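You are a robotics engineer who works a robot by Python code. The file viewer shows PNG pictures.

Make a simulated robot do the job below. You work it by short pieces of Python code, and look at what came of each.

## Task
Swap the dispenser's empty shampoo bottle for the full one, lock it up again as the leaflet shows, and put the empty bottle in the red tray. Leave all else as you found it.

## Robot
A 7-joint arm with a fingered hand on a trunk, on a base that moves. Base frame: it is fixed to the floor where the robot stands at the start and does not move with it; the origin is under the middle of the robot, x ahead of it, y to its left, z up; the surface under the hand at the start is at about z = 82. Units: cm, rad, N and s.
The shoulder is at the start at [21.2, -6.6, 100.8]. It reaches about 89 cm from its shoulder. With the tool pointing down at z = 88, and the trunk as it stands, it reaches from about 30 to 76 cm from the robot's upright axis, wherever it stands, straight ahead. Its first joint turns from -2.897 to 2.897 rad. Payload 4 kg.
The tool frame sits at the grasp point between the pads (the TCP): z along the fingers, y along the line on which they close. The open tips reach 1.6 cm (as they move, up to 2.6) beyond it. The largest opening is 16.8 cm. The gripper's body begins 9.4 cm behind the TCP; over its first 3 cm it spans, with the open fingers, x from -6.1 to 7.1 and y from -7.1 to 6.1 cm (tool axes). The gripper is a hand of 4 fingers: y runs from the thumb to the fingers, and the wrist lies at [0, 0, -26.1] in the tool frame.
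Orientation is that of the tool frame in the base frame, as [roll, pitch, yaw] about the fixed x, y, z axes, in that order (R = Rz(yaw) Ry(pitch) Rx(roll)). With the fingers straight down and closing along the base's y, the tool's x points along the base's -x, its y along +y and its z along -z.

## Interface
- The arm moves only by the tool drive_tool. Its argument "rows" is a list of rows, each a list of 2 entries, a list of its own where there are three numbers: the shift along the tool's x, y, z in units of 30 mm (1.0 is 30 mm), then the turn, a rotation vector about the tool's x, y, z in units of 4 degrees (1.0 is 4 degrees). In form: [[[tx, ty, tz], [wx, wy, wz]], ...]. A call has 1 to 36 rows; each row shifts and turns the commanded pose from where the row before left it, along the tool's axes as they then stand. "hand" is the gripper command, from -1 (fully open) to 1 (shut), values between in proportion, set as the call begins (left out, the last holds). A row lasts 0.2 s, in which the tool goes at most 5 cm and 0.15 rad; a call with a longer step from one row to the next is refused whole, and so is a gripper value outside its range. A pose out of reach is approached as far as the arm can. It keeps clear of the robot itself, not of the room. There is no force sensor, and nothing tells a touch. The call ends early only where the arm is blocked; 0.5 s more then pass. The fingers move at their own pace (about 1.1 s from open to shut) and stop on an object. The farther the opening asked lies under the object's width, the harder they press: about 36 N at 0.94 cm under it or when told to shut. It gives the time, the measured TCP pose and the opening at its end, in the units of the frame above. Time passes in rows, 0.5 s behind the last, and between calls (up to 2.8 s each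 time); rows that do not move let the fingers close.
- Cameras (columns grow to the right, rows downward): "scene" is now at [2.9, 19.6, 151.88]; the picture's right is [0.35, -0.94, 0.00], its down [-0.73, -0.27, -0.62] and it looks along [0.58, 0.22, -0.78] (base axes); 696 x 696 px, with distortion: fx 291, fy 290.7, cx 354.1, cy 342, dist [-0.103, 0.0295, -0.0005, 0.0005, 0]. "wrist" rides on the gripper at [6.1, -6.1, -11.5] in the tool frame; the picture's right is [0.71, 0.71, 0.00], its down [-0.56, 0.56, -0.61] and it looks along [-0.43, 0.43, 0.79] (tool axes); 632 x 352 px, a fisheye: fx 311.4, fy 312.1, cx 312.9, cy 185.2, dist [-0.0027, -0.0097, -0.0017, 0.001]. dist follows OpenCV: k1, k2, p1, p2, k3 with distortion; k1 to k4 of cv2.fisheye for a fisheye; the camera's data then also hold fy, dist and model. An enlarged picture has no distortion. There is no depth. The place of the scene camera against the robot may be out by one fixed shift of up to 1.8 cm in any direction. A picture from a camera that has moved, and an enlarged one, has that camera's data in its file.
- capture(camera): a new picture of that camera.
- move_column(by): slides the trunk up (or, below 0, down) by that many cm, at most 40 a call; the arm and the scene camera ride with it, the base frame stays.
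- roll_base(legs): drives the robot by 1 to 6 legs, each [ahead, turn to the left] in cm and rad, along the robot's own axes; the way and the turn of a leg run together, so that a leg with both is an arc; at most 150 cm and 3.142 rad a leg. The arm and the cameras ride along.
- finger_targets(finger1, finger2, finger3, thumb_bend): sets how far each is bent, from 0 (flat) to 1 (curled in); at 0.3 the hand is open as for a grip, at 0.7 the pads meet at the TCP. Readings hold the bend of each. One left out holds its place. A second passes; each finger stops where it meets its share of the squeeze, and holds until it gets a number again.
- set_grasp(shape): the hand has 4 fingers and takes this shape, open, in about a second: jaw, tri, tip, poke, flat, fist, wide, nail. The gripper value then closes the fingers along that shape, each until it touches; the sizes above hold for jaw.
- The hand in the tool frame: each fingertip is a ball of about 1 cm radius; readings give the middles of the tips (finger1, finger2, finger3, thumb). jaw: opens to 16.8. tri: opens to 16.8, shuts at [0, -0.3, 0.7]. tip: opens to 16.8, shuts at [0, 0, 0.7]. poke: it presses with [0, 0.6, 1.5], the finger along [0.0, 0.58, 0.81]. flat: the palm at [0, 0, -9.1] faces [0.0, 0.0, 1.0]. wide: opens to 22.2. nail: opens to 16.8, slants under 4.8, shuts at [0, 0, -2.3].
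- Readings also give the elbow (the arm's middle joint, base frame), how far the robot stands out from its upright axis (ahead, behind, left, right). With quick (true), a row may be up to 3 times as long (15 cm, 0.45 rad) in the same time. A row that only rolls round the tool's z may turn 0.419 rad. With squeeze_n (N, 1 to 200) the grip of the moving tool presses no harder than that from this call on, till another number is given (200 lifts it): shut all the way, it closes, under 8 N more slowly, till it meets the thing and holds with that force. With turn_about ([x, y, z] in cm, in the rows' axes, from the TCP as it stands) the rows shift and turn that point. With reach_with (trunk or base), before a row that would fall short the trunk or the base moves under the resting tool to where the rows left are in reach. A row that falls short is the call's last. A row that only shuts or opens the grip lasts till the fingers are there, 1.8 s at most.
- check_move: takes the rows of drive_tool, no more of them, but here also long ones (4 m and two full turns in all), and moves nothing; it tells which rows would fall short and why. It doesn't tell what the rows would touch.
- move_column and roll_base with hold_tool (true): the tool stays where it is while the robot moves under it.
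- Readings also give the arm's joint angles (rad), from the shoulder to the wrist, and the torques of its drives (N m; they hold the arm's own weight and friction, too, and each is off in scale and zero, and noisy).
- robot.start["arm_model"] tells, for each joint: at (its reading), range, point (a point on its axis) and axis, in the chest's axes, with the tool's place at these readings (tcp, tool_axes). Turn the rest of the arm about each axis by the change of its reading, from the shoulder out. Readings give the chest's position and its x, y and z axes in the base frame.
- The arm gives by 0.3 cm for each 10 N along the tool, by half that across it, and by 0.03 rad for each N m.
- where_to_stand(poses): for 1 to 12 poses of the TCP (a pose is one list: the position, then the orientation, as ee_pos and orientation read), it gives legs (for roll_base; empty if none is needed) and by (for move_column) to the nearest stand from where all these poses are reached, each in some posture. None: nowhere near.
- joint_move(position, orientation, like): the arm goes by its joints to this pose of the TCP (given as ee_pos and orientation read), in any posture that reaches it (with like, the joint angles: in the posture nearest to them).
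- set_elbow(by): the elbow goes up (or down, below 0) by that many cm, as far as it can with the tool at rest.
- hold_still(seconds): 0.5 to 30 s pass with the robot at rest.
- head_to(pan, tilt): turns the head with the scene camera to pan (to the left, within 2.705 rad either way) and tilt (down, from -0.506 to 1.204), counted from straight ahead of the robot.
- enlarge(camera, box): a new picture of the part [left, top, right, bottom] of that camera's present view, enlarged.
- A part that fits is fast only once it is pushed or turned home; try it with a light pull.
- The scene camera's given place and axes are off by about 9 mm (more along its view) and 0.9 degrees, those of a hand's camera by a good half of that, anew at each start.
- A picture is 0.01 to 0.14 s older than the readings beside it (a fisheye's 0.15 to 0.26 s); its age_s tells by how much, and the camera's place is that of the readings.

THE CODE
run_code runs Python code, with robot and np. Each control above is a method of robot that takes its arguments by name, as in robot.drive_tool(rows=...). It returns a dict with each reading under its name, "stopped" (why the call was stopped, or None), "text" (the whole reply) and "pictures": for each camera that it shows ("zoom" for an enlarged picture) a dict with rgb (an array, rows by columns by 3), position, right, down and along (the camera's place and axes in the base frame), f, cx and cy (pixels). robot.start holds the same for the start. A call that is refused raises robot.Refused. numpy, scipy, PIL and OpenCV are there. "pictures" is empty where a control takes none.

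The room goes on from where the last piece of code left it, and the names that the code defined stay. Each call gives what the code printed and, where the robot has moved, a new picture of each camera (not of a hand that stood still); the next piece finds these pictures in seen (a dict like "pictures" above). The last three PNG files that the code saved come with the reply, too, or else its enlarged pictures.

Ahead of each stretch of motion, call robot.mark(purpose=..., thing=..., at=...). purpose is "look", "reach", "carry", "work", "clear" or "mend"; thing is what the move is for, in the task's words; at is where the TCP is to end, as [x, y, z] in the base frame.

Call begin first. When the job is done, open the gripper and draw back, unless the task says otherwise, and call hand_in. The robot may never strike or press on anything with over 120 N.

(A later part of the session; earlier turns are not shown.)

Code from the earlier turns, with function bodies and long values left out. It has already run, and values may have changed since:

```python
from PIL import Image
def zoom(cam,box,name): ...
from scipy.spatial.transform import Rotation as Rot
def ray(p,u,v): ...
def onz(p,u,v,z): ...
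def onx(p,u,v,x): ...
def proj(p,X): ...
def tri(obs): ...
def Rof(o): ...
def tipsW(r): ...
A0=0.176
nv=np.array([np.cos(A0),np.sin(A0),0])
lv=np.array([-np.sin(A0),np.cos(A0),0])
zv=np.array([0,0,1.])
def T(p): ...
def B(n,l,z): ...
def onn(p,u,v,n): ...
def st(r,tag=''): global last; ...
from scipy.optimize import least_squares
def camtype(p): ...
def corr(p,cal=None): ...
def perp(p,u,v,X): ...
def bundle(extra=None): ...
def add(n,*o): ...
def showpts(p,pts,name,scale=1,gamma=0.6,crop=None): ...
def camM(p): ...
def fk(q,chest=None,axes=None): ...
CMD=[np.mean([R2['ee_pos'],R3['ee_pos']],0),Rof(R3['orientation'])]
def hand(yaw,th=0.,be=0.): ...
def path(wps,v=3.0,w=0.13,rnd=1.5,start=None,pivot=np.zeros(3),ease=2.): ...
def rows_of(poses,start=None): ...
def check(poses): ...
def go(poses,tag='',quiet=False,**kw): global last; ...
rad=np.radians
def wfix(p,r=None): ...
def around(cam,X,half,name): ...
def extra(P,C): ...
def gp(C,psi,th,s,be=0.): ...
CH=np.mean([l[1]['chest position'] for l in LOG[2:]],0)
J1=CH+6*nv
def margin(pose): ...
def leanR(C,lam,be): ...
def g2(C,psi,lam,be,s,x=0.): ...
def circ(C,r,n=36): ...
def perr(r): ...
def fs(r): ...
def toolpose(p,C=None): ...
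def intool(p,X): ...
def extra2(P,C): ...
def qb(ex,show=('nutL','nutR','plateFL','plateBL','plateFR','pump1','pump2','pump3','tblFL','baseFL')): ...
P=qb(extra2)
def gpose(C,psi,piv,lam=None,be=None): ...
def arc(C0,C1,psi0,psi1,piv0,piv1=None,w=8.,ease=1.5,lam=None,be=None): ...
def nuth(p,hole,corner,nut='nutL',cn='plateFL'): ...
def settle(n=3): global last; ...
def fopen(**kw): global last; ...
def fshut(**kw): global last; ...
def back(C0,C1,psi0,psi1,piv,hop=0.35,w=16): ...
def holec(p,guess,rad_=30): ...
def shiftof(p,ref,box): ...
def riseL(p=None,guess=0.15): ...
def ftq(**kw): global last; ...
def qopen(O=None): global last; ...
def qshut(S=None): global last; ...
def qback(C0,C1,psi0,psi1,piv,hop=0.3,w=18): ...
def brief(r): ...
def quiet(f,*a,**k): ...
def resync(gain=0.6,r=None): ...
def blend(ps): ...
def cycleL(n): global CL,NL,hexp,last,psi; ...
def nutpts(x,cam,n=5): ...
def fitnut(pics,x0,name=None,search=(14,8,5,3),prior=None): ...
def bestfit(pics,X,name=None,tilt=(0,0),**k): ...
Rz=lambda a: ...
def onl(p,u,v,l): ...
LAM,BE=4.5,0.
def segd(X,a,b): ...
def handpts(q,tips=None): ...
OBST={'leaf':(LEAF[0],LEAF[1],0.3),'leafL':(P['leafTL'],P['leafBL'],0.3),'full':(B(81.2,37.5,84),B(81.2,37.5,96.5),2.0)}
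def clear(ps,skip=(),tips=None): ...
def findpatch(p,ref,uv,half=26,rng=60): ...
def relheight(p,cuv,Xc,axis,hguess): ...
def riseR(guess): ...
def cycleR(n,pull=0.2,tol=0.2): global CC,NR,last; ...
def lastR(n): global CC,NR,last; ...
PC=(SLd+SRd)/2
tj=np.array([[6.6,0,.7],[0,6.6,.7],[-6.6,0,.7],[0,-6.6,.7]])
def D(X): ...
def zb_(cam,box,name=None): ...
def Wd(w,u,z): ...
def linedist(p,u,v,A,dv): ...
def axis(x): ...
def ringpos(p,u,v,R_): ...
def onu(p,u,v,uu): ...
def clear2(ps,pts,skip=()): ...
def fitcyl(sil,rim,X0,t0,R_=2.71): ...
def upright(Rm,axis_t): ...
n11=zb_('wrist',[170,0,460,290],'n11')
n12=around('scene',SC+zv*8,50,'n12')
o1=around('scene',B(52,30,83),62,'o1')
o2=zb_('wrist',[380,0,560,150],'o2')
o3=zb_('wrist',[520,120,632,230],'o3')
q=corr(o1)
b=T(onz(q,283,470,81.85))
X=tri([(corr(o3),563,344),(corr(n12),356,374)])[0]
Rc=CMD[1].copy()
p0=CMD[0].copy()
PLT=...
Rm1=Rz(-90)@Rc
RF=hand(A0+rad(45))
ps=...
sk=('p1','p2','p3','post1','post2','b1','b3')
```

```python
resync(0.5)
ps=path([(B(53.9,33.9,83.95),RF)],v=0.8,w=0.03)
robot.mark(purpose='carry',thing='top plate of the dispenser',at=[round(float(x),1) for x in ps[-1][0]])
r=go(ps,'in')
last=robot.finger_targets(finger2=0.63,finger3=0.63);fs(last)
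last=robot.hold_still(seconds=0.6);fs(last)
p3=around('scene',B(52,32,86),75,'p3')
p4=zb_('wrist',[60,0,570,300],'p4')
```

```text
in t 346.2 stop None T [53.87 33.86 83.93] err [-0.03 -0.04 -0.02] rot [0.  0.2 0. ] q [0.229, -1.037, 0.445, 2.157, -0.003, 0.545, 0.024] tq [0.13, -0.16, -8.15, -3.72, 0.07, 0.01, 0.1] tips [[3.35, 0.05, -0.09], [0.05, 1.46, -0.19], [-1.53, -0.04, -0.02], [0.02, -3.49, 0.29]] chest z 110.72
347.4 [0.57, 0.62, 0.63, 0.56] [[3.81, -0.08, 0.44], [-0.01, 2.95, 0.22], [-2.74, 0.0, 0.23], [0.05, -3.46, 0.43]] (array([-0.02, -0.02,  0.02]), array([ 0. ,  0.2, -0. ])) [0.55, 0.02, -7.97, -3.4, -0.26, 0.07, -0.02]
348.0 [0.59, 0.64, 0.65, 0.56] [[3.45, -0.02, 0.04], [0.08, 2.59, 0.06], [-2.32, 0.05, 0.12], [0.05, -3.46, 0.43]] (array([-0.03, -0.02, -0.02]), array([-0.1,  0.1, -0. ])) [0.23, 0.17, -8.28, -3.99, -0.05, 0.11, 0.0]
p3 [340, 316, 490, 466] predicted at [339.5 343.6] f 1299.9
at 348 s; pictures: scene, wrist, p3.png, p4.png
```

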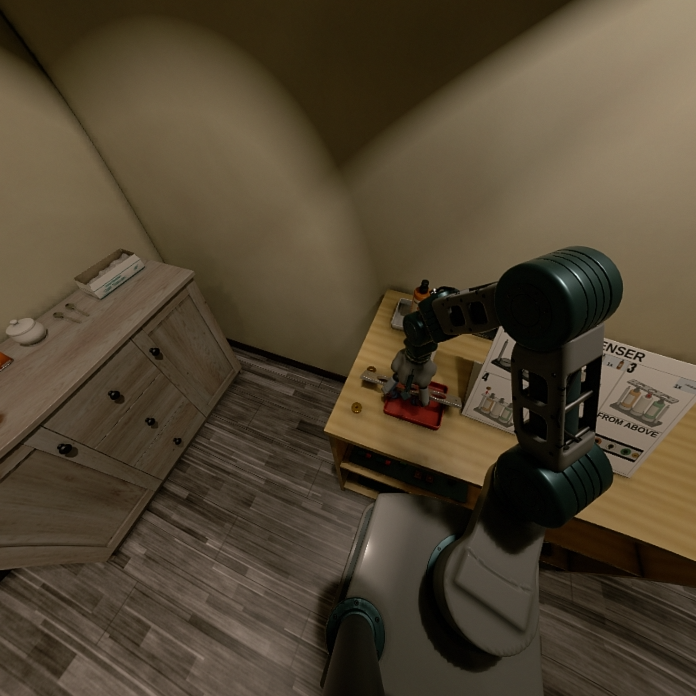

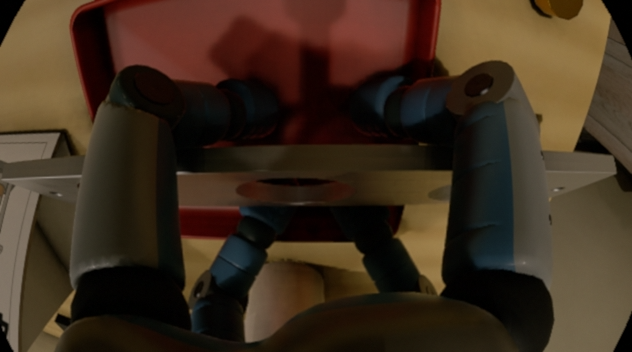

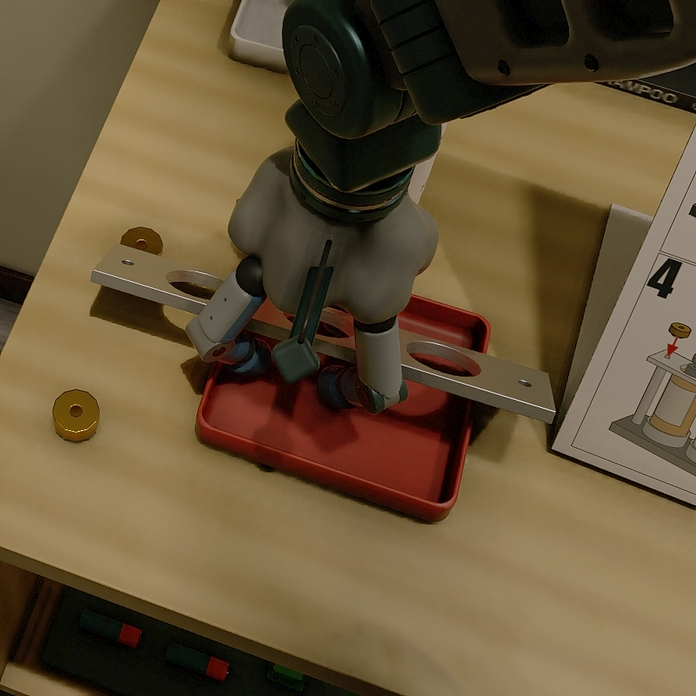

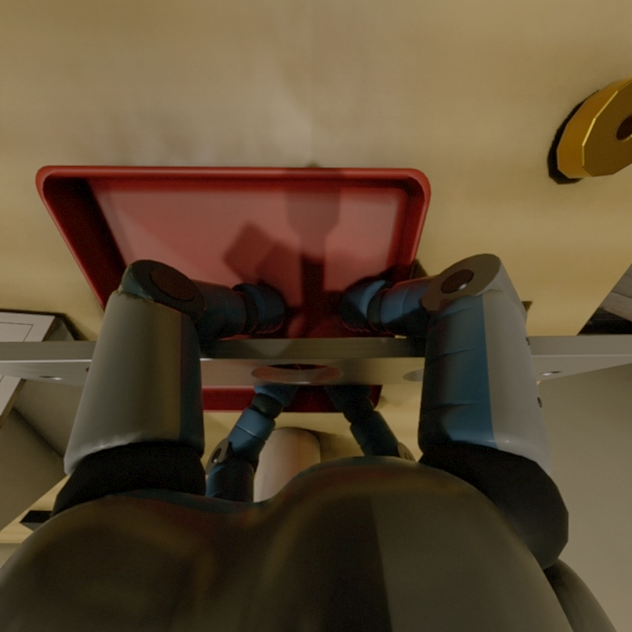

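```python
PL,PW,PT=26.7,5.6,0.75
def fitplate(obs,X0,r0=(0,0,0)):
    "obs: (pic,u,v,(w,u,z) in plate axes; origin centre of the top face)"
    Bm=np.stack([nv,lv,zv],1)
    def f(x):
        Rm=Bm@Rot.from_rotvec(x[3:6]).as_matrix()
        return np.concatenate([perp(corr(p),u,v,Bm@x[:3]+Rm@np.array(a))[0] for p,u,v,a in obs])
    s=least_squares(f,list(X0)+list(r0));Rm=Rot.from_rotvec(s.x[3:]).as_matrix()
    print('centre',s.x[:3].round(2),'rot(n,l,z)',np.degrees(s.x[3:]).round(1),'res',np.abs(s.fun).max().round(2))
    print(' low corners',[(s.x[:3]+Rm@[a*PW/2,b*PL/2,-PT]).round(2) for a in(1,-1) for b in (1,-1)]);return s.x
Wn=wfix(seen['wrist'])
h,w_,t_=PL/2,PW/2,PT
x=fitplate([(p3,93,270,(-w_,h,0)),(p3,91,280,(-w_,h,-t_)),(p3,114,243,(w_,h,0)),(p3,556,409,(-w_,-h,0)),(p3,553,423,(-w_,-h,-t_)),(p3,548,373,(w_,-h,0)),(p3,127,263,(0,11.83,0)),(p3,526,383,(0,-11.83,0)),(Wn,616,173,(-w_,h,0)),(Wn,2,179,(-w_,-h,0))],[53,33,86],[0,0.6,0])
```

```text
centre [52.76 33.44 86.55] rot(n,l,z) [-0.3 39.3  0.4] res 0.1
 low corners [array([54.33, 46.8 , 84.16]), array([54.57, 20.1 , 84.23]), array([50.  , 46.77, 87.71]), array([50.23, 20.07, 87.78])]
at 348 s; pictures: none, as the robot has not moved
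```

```python
hv=lambda r_:(9.3-r_)/4.15-1
robot.mark(purpose='carry',thing='top plate of the dispenser',at=[round(float(x),1) for x in B(51.6,33.4,85.7)])
r=go(path([(B(53.0,33.5,84.5),RF)],v=0.45,ease=1),'s1',hand=hv(4.1))
p5=around('scene',B(52,32,86),75,'p5')
r=go(path([(B(52.2,33.4,85.1),RF)],v=0.4,ease=1),'s2',hand=hv(4.9))
p6=around('scene',B(52,32,86),75,'p6')
```

```text
s1 t 349.1 stop None T [52.91 33.64 84.55] err [-0.09  0.14  0.05] rot [-0.  0. -0.] q [0.236, -1.056, 0.408, 2.192, -0.002, 0.543, 0.037] tq [0.36, 0.39, -7.84, -4.1, -0.1, 0.22, -0.01] tips [[3.51, 0.0, 0.22], [-0.02, 2.71, 0.02], [-2.53, -0.07, 0.12], [-0.05, -3.57, 0.29]] chest z 110.72
p5 [340, 316, 490, 466] predicted at [339.6 343.5] f 1299.9
s2 t 350.4 stop None T [52.16 33.5  85.02] err [-0.04  0.1  -0.08] rot [-0.1  0.1 -0. ] q [0.236, -1.072, 0.375, 2.218, -0.003, 0.55, 0.052] tq [0.39, -0.02, -7.77, -3.87, -0.04, 0.06, 0.02] tips [[4.26, -0.03, 0.5], [-0.05, 4.18, 0.56], [-4.24, -0.06, 0.53], [-0.02, -4.32, 0.47]] chest z 110.72
p6 [340, 316, 490, 466] predicted at [339.5 343.5] f 1299.9
at 350 s; pictures: scene, wrist, p5.png, p6.png
```

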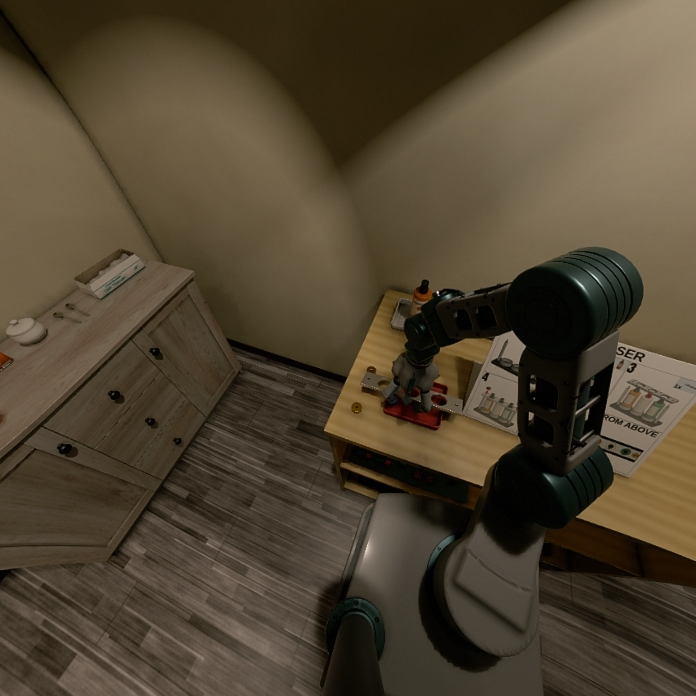

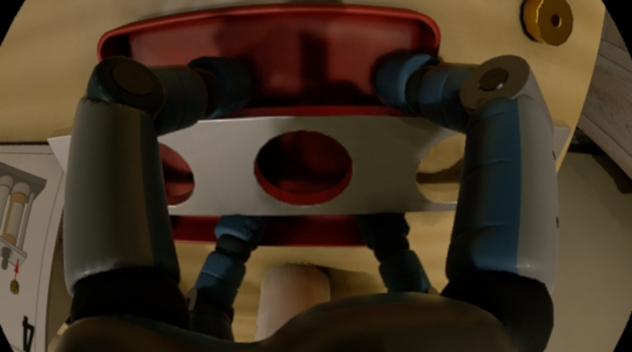

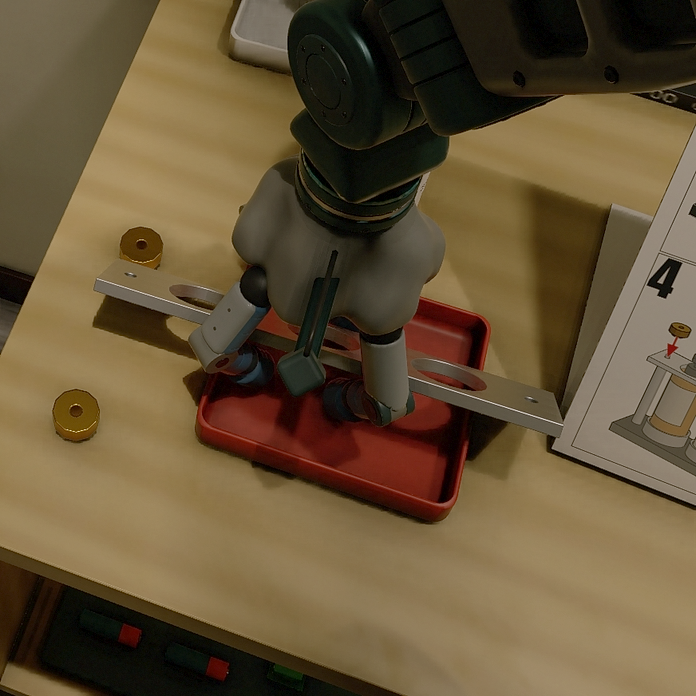

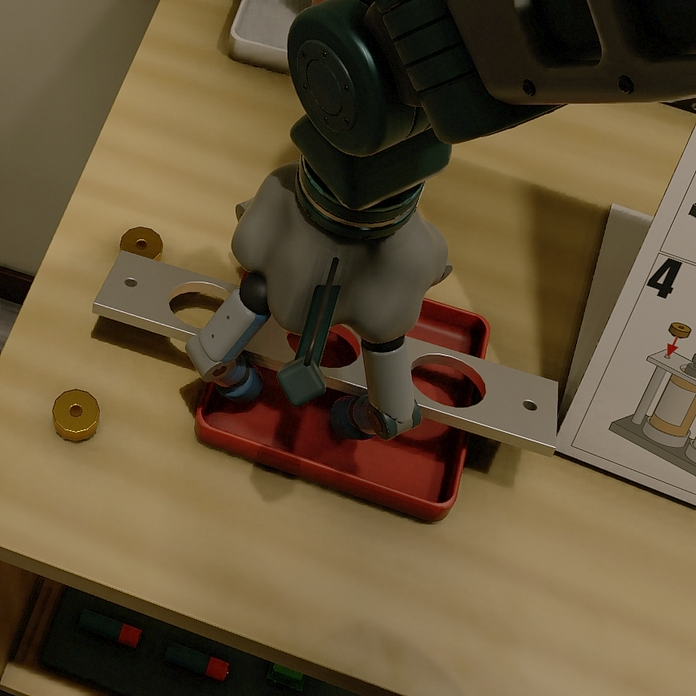

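```python
Wn=wfix(seen['wrist'])
x=fitplate([(p6,94,303,(-w_,h,0)),(p6,122,250,(w_,h,0)),(p6,556,446,(-w_,-h,0)),(p6,557,381,(w_,-h,0)),(p6,131,283,(0,11.83,0)),(p6,531,405,(0,-11.83,0)),(Wn,569,127,(-w_,h,0)),(Wn,48,138,(-w_,-h,0)),(Wn,303,166,(0,0,0))],[52,33,86])
last=robot.hold_still(seconds=0.5);fs(last)
```

```text
centre [52.07 32.88 85.18] rot(n,l,z) [ 0.2 14.   0.9] res 0.54
 low corners [array([54.4 , 46.27, 83.85]), array([54.8 , 19.58, 83.69]), array([48.97, 46.18, 85.21]), array([49.37, 19.49, 85.05])]
350.9 [0.51, 0.54, 0.54, 0.52] [[4.83, 0.03, 0.67], [-0.01, 4.28, 0.66], [-4.39, -0.01, 0.62], [0.01, -4.78, 0.71]] (array([-0.  ,  0.13, -0.08]), array([-0.1,  0.1, -0. ])) [0.31, 0.21, -7.83, -4.01, 0.0, 0.14, 0.01]
at 351 s; pictures: scene, wrist
```

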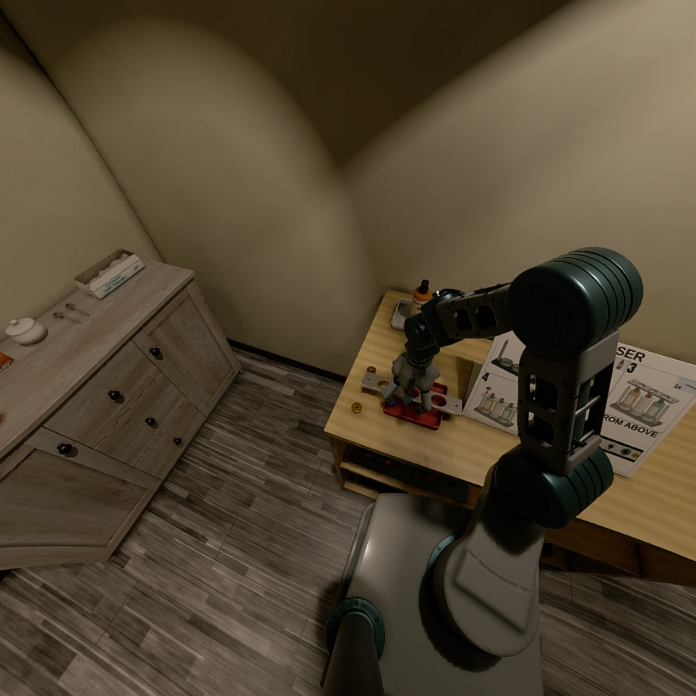

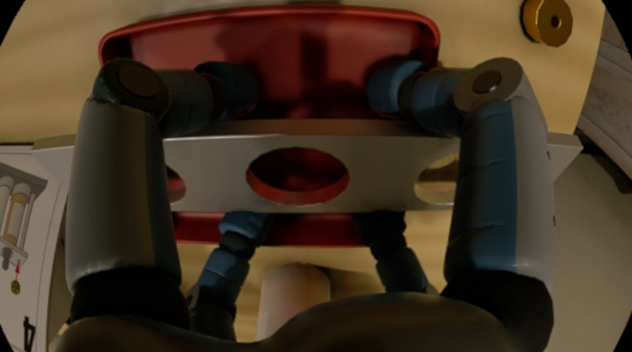

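```python
r=go(path([(B(51.8,33.3,85.65),RF)],v=0.6,ease=1),'s3',hand=hv(5.9))
last=robot.hold_still(seconds=1.0);fs(last)
p7=around('scene',B(52,32,86),75,'p7')
```

```text
s3 t 352.0 stop None T [51.85 33.35 85.72] err [0.05 0.05 0.07] rot [-0.1  0.1 -0. ] q [0.237, -1.08, 0.347, 2.232, -0.002, 0.564, 0.061] tq [0.45, 0.21, -7.27, -3.86, -0.32, -0.06, -0.07] tips [[6.29, 0.05, 0.65], [0.03, 6.21, 0.56], [-5.94, 0.08, 0.61], [0.1, -6.14, 0.66]] chest z 110.72
353.0 [0.46, 0.46, 0.46, 0.46] [[5.83, -0.02, 0.71], [-0.03, 6.03, 0.67], [-5.92, 0.01, 0.69], [0.02, -5.93, 0.6]] (array([0.04, 0.06, 0.06]), array([-0.1,  0.1, -0. ])) [0.2, -0.08, -7.36, -3.49, 0.01, 0.09, -0.01]
p7 [340, 316, 490, 466] predicted at [339.5 343.6] f 1299.9
at 353 s; pictures: scene, wrist, p7.png
```

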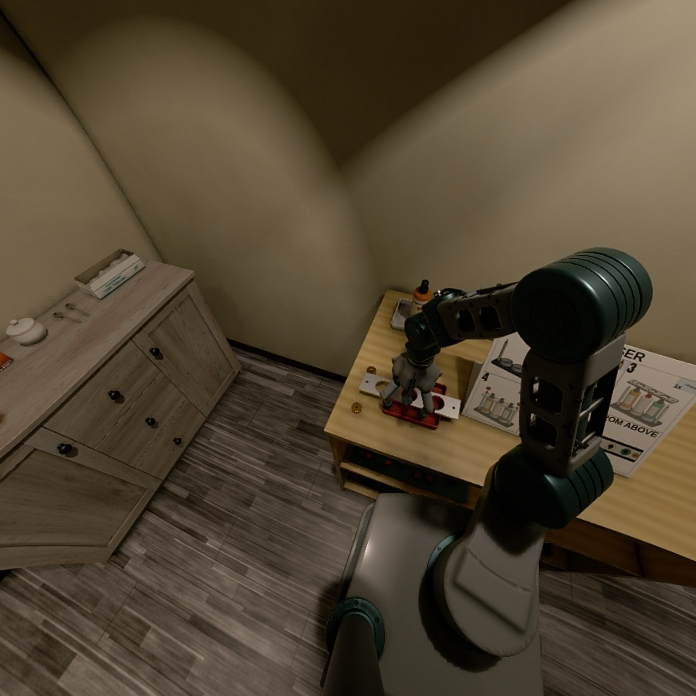

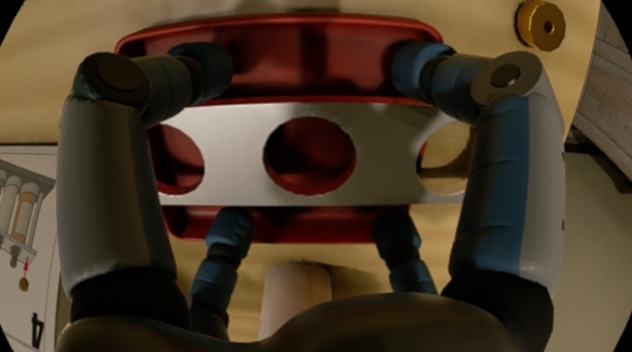

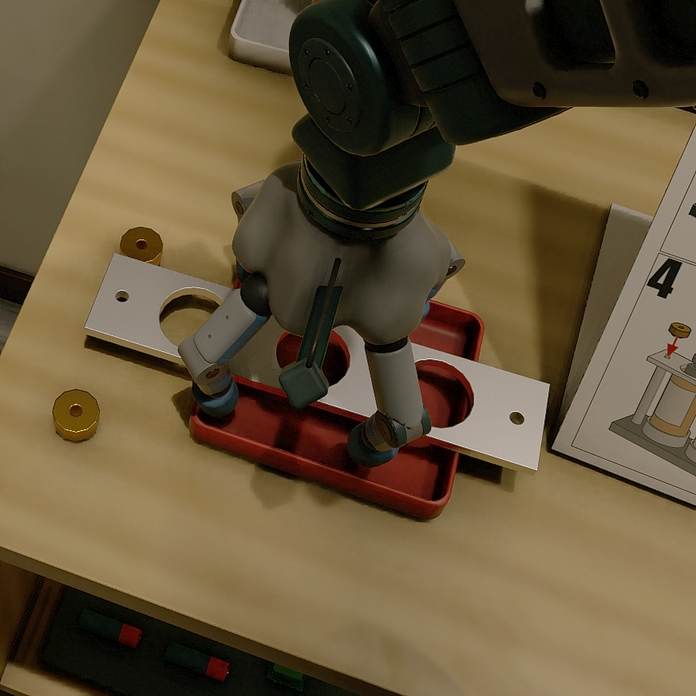

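```python
print(T(onz(corr(n11),302,307,97.95)),T(onz(corr(n11),300,228,97.5)),T(tri([(corr(n11),305,250),(corr(n12),345,335)])[0]))
s=least_squares(lambda x:[linedist(p,u,v,B(x[0],x[1],90),zv)-2.71 for p,u,v in [(n12,421,335),(n12,395,412),(n12,368,488),(n12,245,445),(n11,221,222),(n11,390,235)]],[65.3,31.7]);print(s.x,s.fun.round(2))
CB=onz(corr(n11),302,307,97.95)
resync(0.5)
RB=hand(A0+rad(135))
ps=path([(B(52,33.3,97),hand(A0+rad(55))),(B(56,33,102.3),hand(A0+rad(90))),(CB*[1,1,0]+zv*102.3+0.5*lv,RB),(CB*[1,1,0]+zv*100,RB,1.5)],v=3.5,rnd=1.5)
check(ps);clear(ps,skip=sk,tips=tj)
```

```text
[65.587 31.917 97.95 ] [65.632 30.173 97.5  ] [65.674 32.086 90.568]
[65.622 32.073] [-0.03  0.04  0.06  0.09  0.03  0.01]
18 every row is in reach
fingertips at the last pose, as now bent (base frame): [[55.5, 38.1, 99.3], [54.0, 46.3, 99.4], [62.3, 47.8, 99.3], [63.8, 39.5, 99.4]]
{'leaf': (2.8, 17), 'leafL': (2.8, 17), 'full': (7.9, 17), 'fullbody': (8.7, 17), 'leafback': (2.8, 17), 'cond': (4.0, 1), 'condp': (2.1, 7), 'wall': 21.3}
at 353 s; pictures: scene, wrist
```

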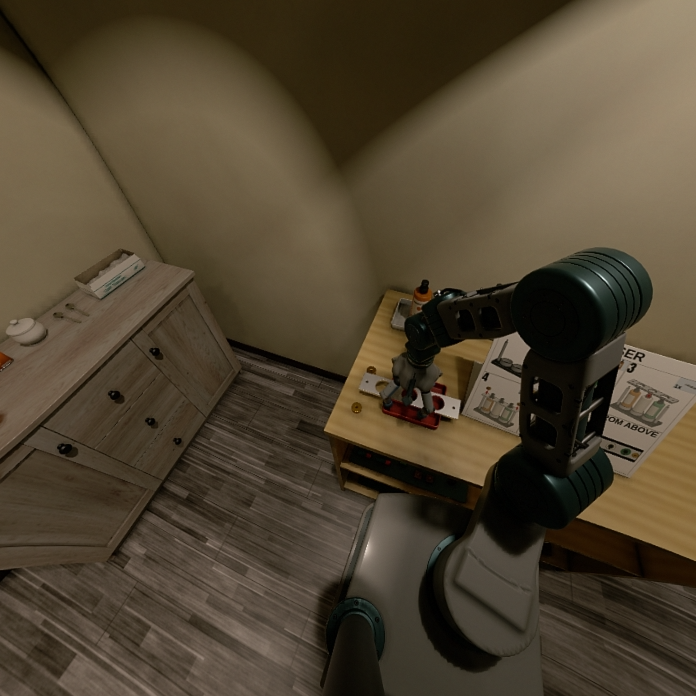

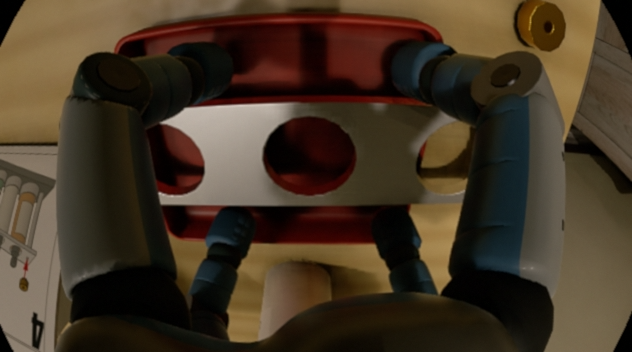

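```python
CB=B(65.6,32.0,0)
ps=path([(CMD[0]+2.5*zv,RF,2),(B(52,33.3,97),hand(A0+rad(55))),(B(56,33,102.3),hand(A0+rad(90))),(CB+zv*102.3+0.3*lv,RB),(CB+zv*92.9,RB,2.0)],v=3.5,rnd=1.5)
clear(ps,skip=sk,tips=tj*[.9,.9,1])
robot.mark(purpose='mend',thing='conditioner bottle',at=[round(float(x),1) for x in ps[-1][0]])
r=go(ps,'toCond')
q1=zb_('wrist',[170,0,460,290],'q1')
q2=around('scene',B(58,32,86),75,'q2')
```

```text
{'leaf': (1.5, 19), 'leafL': (1.1, 21), 'full': (6.3, 21), 'fullbody': (6.4, 21), 'leafback': (1.4, 19), 'cond': (1.3, 21), 'condp': (-0.5, 21), 'wall': 21.3}
toCond t 357.8 stop None T [65.41 32.02 92.78] err [-0.19  0.02 -0.12] rot [0.2 0.1 0. ] q [0.354, -0.948, 0.504, 1.656, -0.005, 0.983, -1.759] tq [0.11, 0.53, -9.52, -5.38, 0.06, -0.07, -0.05] tips [[5.83, -0.02, 0.71], [-0.03, 6.03, 0.67], [-5.92, 0.01, 0.69], [0.02, -5.93, 0.6]] chest z 110.6
q2 [345, 298, 495, 448] predicted at [339.6 344.7] f 1303.6
at 358 s; pictures: scene, wrist, q1.png, q2.png
```

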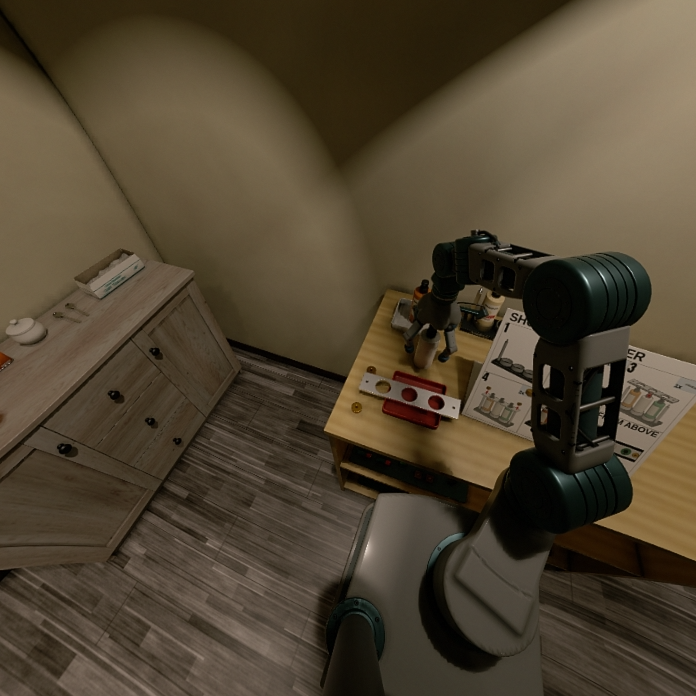

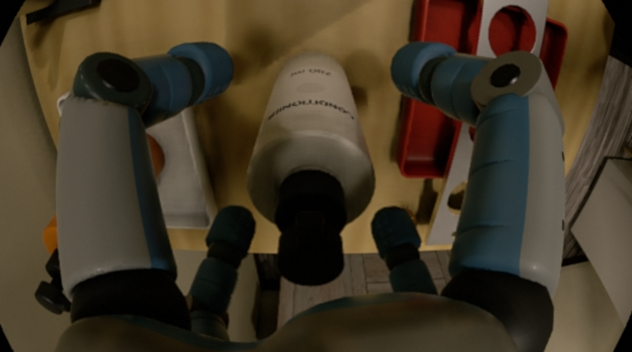

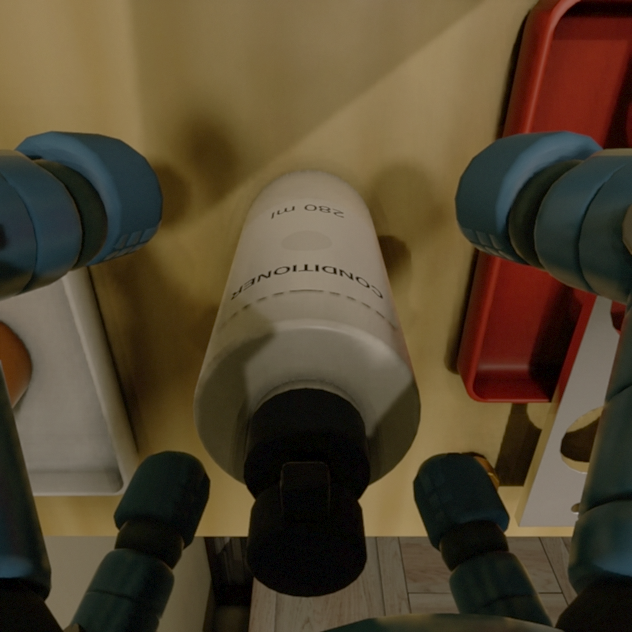

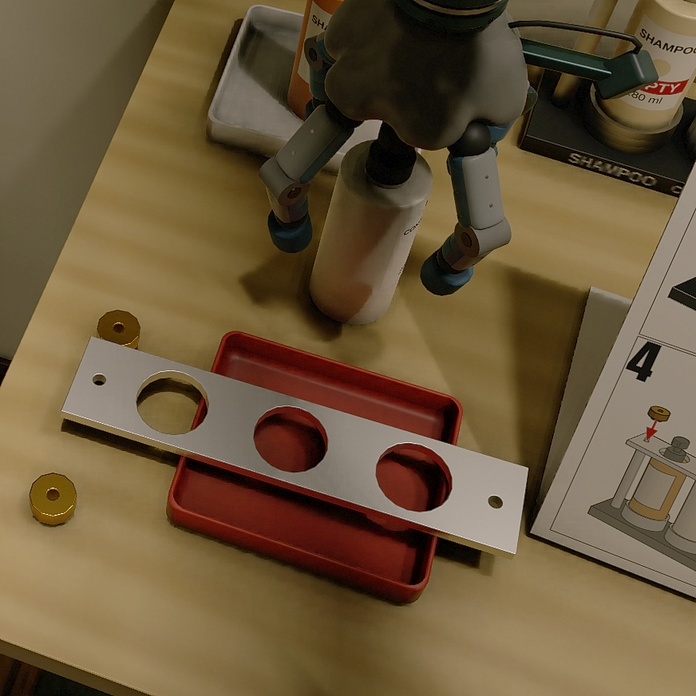

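```python
print({k:(T(v).round(2)) for k,v in P.items()})
print(last.keys())
s=robot.capture(camera='scene')['pictures']['scene'];w=robot.capture(camera='wrist')['pictures']['wrist']
Image.fromarray(s['rgb']).save('s.png');Image.fromarray(w['rgb']).resize((1264,704)).save('w.png')
```

```text
{'leafTL': array([ 66.54,  17.6 , 108.38]), 'leafTR': array([ 62.01, -23.43, 108.94]), 'leafBL': array([51.89, 18.7 , 82.03]), 'leafBR': array([ 48.46, -23.13,  82.22]), 'x1': array([58.17,  3.74, 93.49]), 'p1TL': array([ 64.96,  16.84, 105.63]), 'x2': array([56.38, -9.51, 94.23]), 'nutL': array([86.09, 21.38, 98.17]), 'plateFL': array([83.48, 23.07, 96.48]), 'baseFL': array([81.91, 23.41, 81.81]), 'tblFL': array([35.47, 51.19, 81.81]), 'tblBL': array([93.17, 51.07, 81.81]), 'foot': array([37.45, 49.48,  0.01]), 'dot': array([78.32, 37.49, 90.19]), 'studLpic': array([ 63.18,  15.09, 102.19]), 'studRpic': array([ 61.64,   5.59, 100.92]), 'pump1': array([85.75, 16.8 , 99.64]), 'pump2': array([85.22,  9.54, 99.66]), 'nutR': array([84.3 , -2.37, 98.17]), 'pump3': array([84.64,  2.31, 99.66]), 'edot': array([82.98, 16.97, 91.22]), 'fpump': array([81.66, 37.59, 98.19]), 'plateFR': array([81.44, -3.68, 96.48]), 'plateBL': array([89.03, 22.63, 96.48]), 'plateBR': array([87.12, -4.36, 96.43])}
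dict_keys(['stopped', 'text', 'time', 'ee_pos', 'orientation', 'gripper_width', 'shape', 'bend', 'fingertips', 'joint angles', 'joint torques', 'elbow', "joints allow a turn about the tool's z of", 'trunk travel left (down, up)', 'robot x, y, heading', 'stands out', 'chest position', 'chest axes', 'head pan, tilt', 'pictures'])
at 358 s; pictures: s.png, w.png
```

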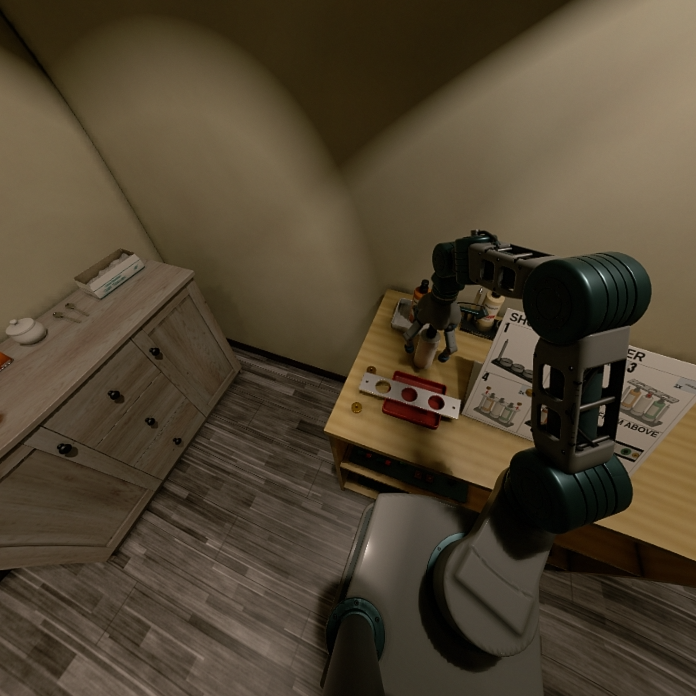

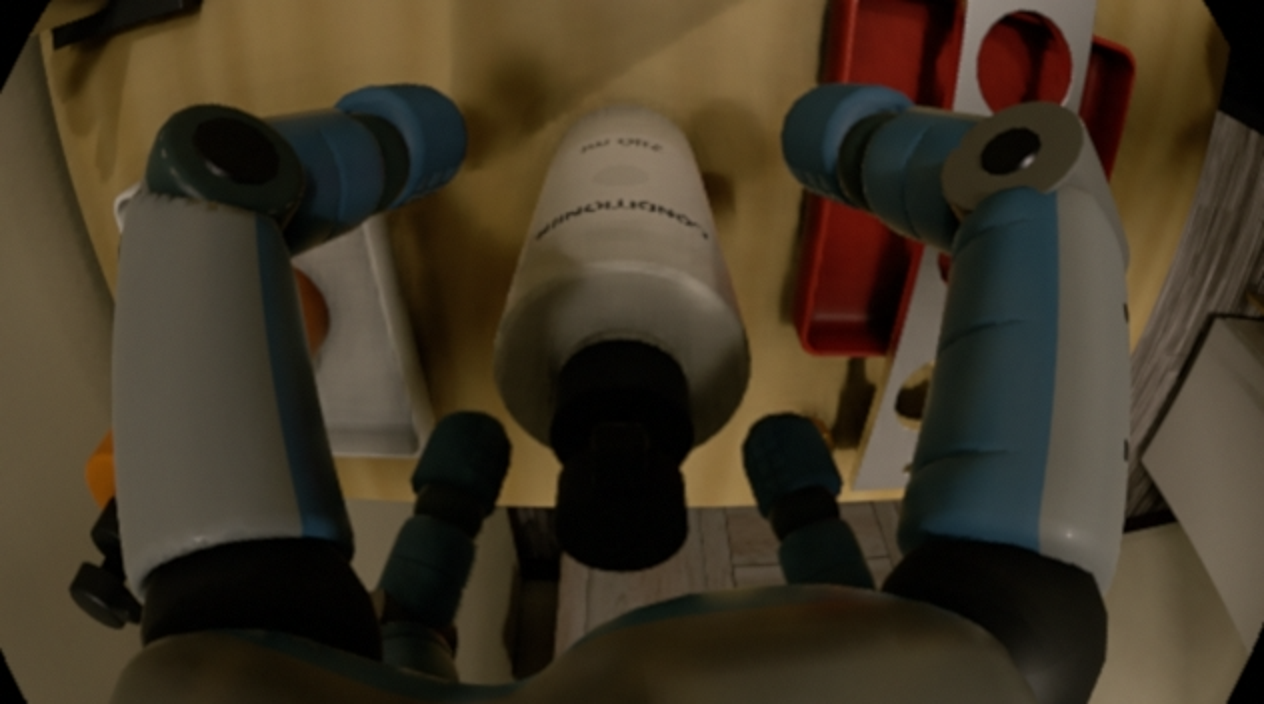

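```python
print(last['text'])
print(CH,J1,PC,T(PC),LAM,BE)
a=robot.enlarge(camera='scene',box=[440,290,696,546])['pictures']['zoom'];Image.fromarray(a['rgb']).save('a.png')
a=robot.enlarge(camera='scene',box=[385,255,515,385])['pictures']['zoom'];Image.fromarray((255*(a['rgb']/255.)**0.7).astype(np.uint8)).save('b.png')
import os;print(sorted(os.listdir('.'))[:200])
```

```text
time: 357.8
ee_pos: [58.79, 42.98, 92.78]
orientation: [3.138, 0.001, -2.18]
gripper_width: 9.96
shape: jaw
bend: [0.46, 0.46, 0.46, 0.46]
fingertips: [[5.83, -0.02, 0.71], [-0.03, 6.03, 0.67], [-5.92, 0.01, 0.69], [0.02, -5.93, 0.6]]
joint angles: [0.354, -0.948, 0.504, 1.656, -0.005, 0.983, -1.759]
joint torques: [0.11, 0.53, -9.52, -5.38, 0.06, -0.07, -0.05]
elbow: [40.33, 24.88, 131.82]
joints allow a turn about the tool's z of: [4.887, -1.222]
trunk travel left (down, up): [-59.0, 0.0]
robot x, y, heading: [6.96, 15.8, 0.174]
stands out: [63.4, 26.4, 26.7, 26.7]
chest position: [6.77, 15.71, 110.6]
chest axes: [[0.9844, 0.176, 0.0], [-0.176, 0.9844, -0.0001], [0.0, 0.0001, 1.0]]
head pan, tilt: [0.354, 0.897]
[  6.73   15.713 110.5  ] [ 12.637  16.764 110.53 ] [82.167 24.355 96.6  ] [85.162  9.592 96.6  ] 4.5 0.0
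['.link', '.mark', '.new', '.shown', 'a.png', 'a1.png', 'a2.png', 'a3.png', 'b.png', 'b1.png', 'b2.png', 'b3.png', 'c1.png', 'c2.png', 'c3.png', 'c4.png', 'c5.png', 'd1.png', 'd2.png', 'd3.png', 'e1.png', 'e2.png', 'e3.png', 'e4.png', 'e5.png', 'f1.png', 'f2.png', 'f3.png', 'f4.png', 'f5.png', 'fa.png', 'fb.png', 'g1.png', 'g2.png', 'h1.png', 'h2.png', 'h3.png', 'h4.png', 'h5.png', 'h6.png', 'i1.png', 'i2.png', 'i3.png', 'i4.png', 'i5.png', 'j1.png', 'j2.png', 'j3.png', 'j4.png', 'j5.png', 'j6.png', 'k1.png', 'k2.png', 'k3.png', 'k4.png', 'k5.png', 'k6.png', 'k7.png', 'k8.png', 'm1.png', 'm2.png', 'm3.png', 'm4.png', 'm5.png', 'm6.png', 'm7.png', 'n1.png', 'n10.png', 'n11.png', 'n12.png', 'n2.png', 'n3.png', 'n4.png', 'n5.png', 'n6.png', 'n7.png', 'n8.png', 'n9.png', 'now.json', 'nut.png', 'o1.png', 'o2.png', 'o3.png', 'p1.png', 'p2.png', 'p3.png', 'p4.png', 'p5.png', 'p6.png', 'p7.png', 'pics', 'printed.txt', 'q1.png', 'q2.png', 's.png', 'w.png', 'x1.png', 'x2.png', 'x3.png', 'x4.png', 'x5.png', 'x6.png', 'x7.png', 'x8.png', 'x9.png', 'y1.png', 'y2.png', 'y3.png', 'y4.png', 'y5.png', 'y6.png', 'z1.png', 'z2.png', 'z3.png', 'z4.png', 'z5.png', 'z6.png', 'z7.png', 'z8.png', 'z9.png', 'za.png', 'zb.png', 'zc.png', 'zd.png', 'ze.png', 'zf.png']
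at 358 s; pictures: a.png, b.png
```

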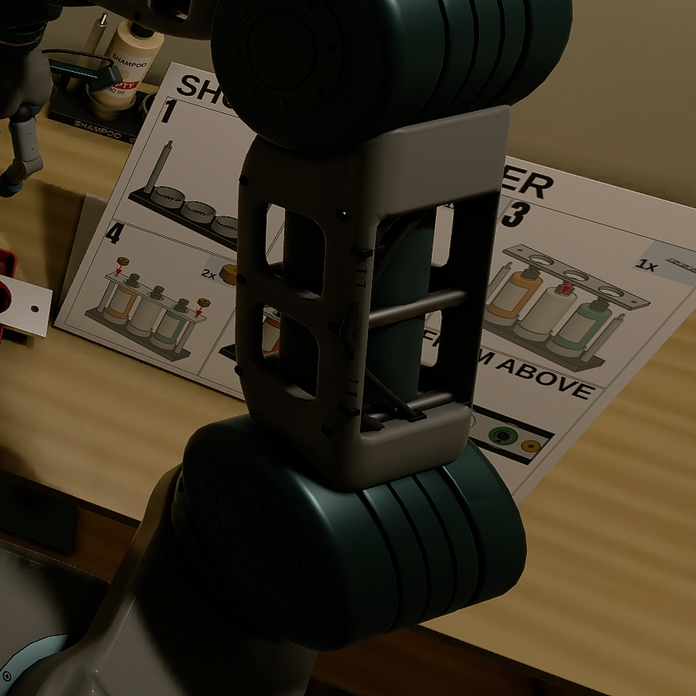

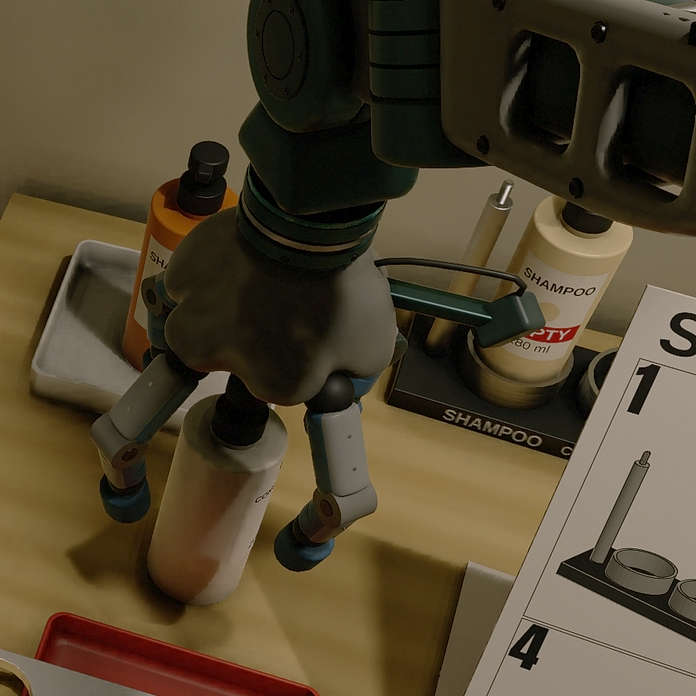

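```python
ims=[Image.open(n+'.png').convert('RGB').resize((400,400)) for n in ['z1','z2','z3','z4','z5','z6','z7','z8','z9','za','zb','zc']]
M=Image.new('RGB',(1600,1200))
for i,im in enumerate(ims): M.paste(im,((i%4)*400,(i//4)*400))
M.save('a.png')
```

```text
at 358 s; pictures: a.png
```

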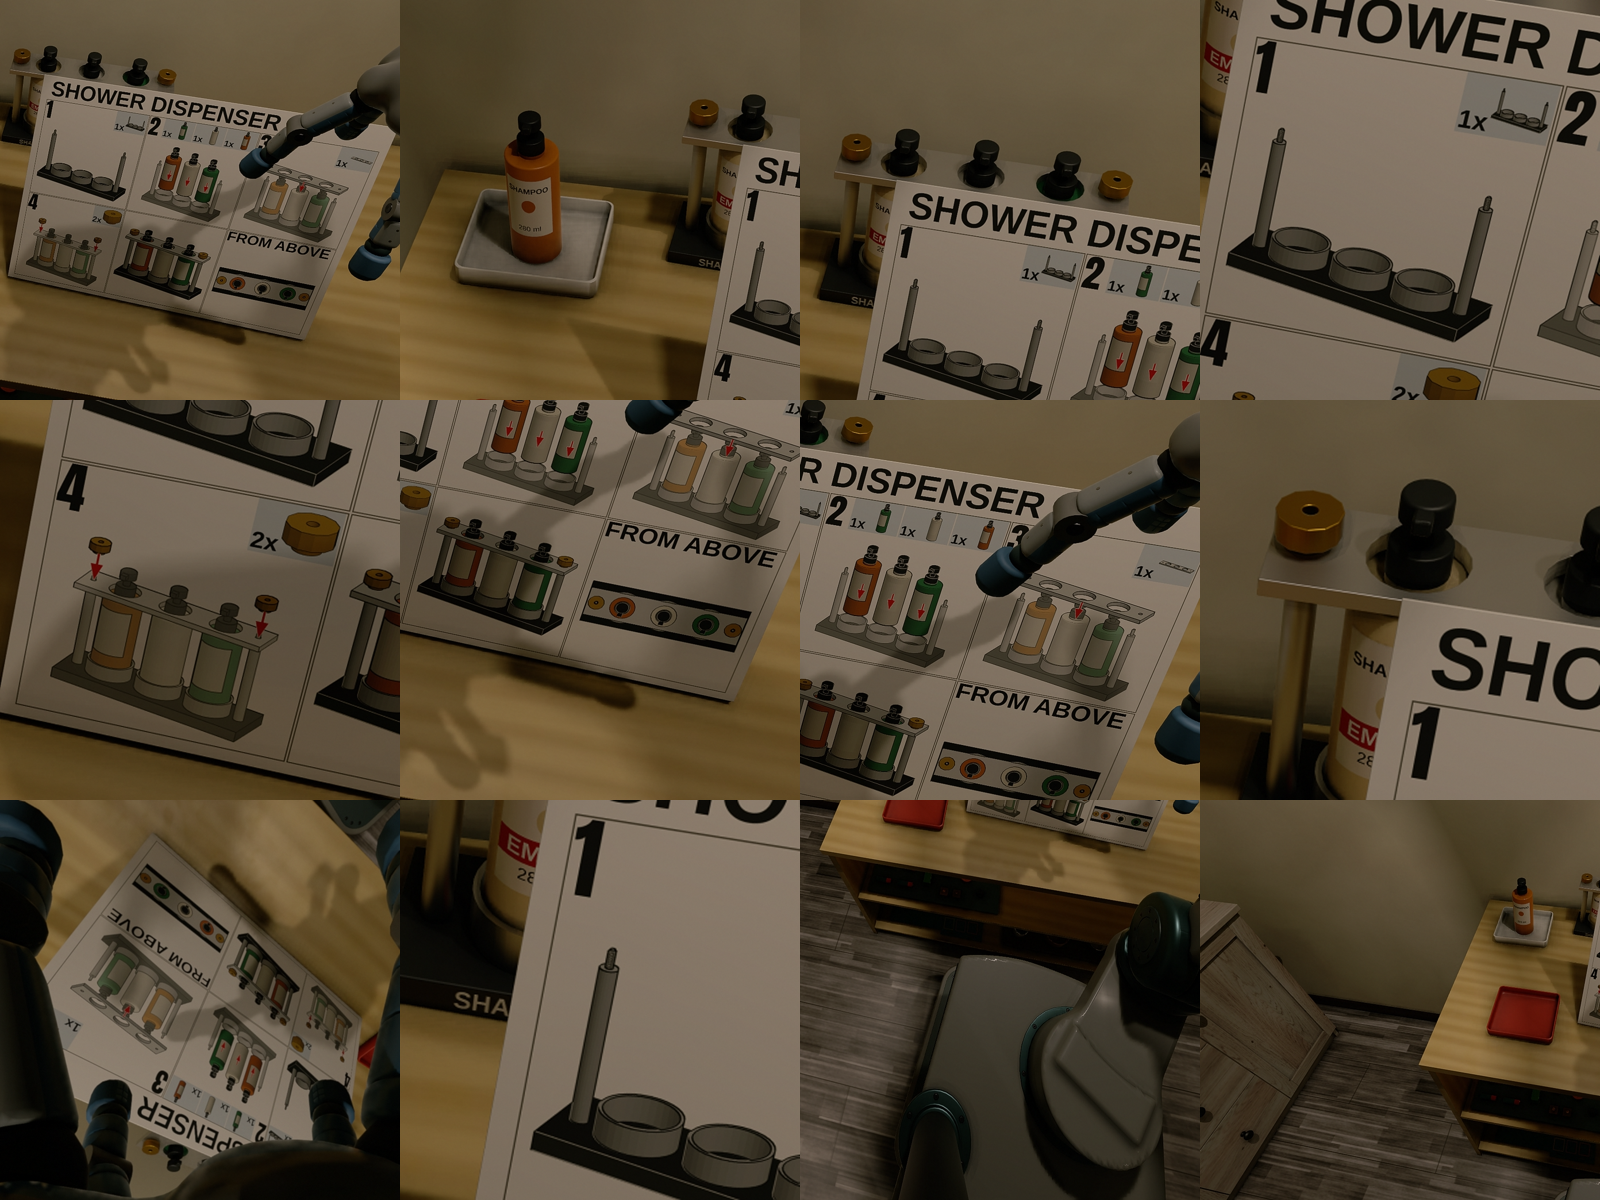

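```python
robot.mark(purpose='mend',thing='conditioner bottle',at=[round(float(x),1) for x in CMD[0]])
resync(0.8)
r=go([(CMD[0].copy(),CMD[1].copy())]*3,'close',hand=0.44,squeeze_n=25)
print(r['gripper_width'],r['bend'])
r1=zb_('wrist',[140,0,492,352],'a');r2=zb_('scene',[385,280,485,380],'b')
```

```text
close t 359.6 stop None T [65.48 31.85 92.74] err [ 0.03 -0.17 -0.06] rot [0.1 0.  0. ] q [0.354, -0.946, 0.504, 1.655, -0.007, 0.983, -1.758] tq [0.48, 0.27, -10.36, -5.69, 0.01, -0.01, -0.01] tips [[3.21, -0.02, 0.63], [0.03, 3.29, 0.64], [-3.38, -0.01, 0.62], [-0.01, -3.31, 0.57]] chest z 110.6
5.2 [0.59, 0.59, 0.59, 0.58]
at 360 s; pictures: scene, wrist, a.png, b.png
```

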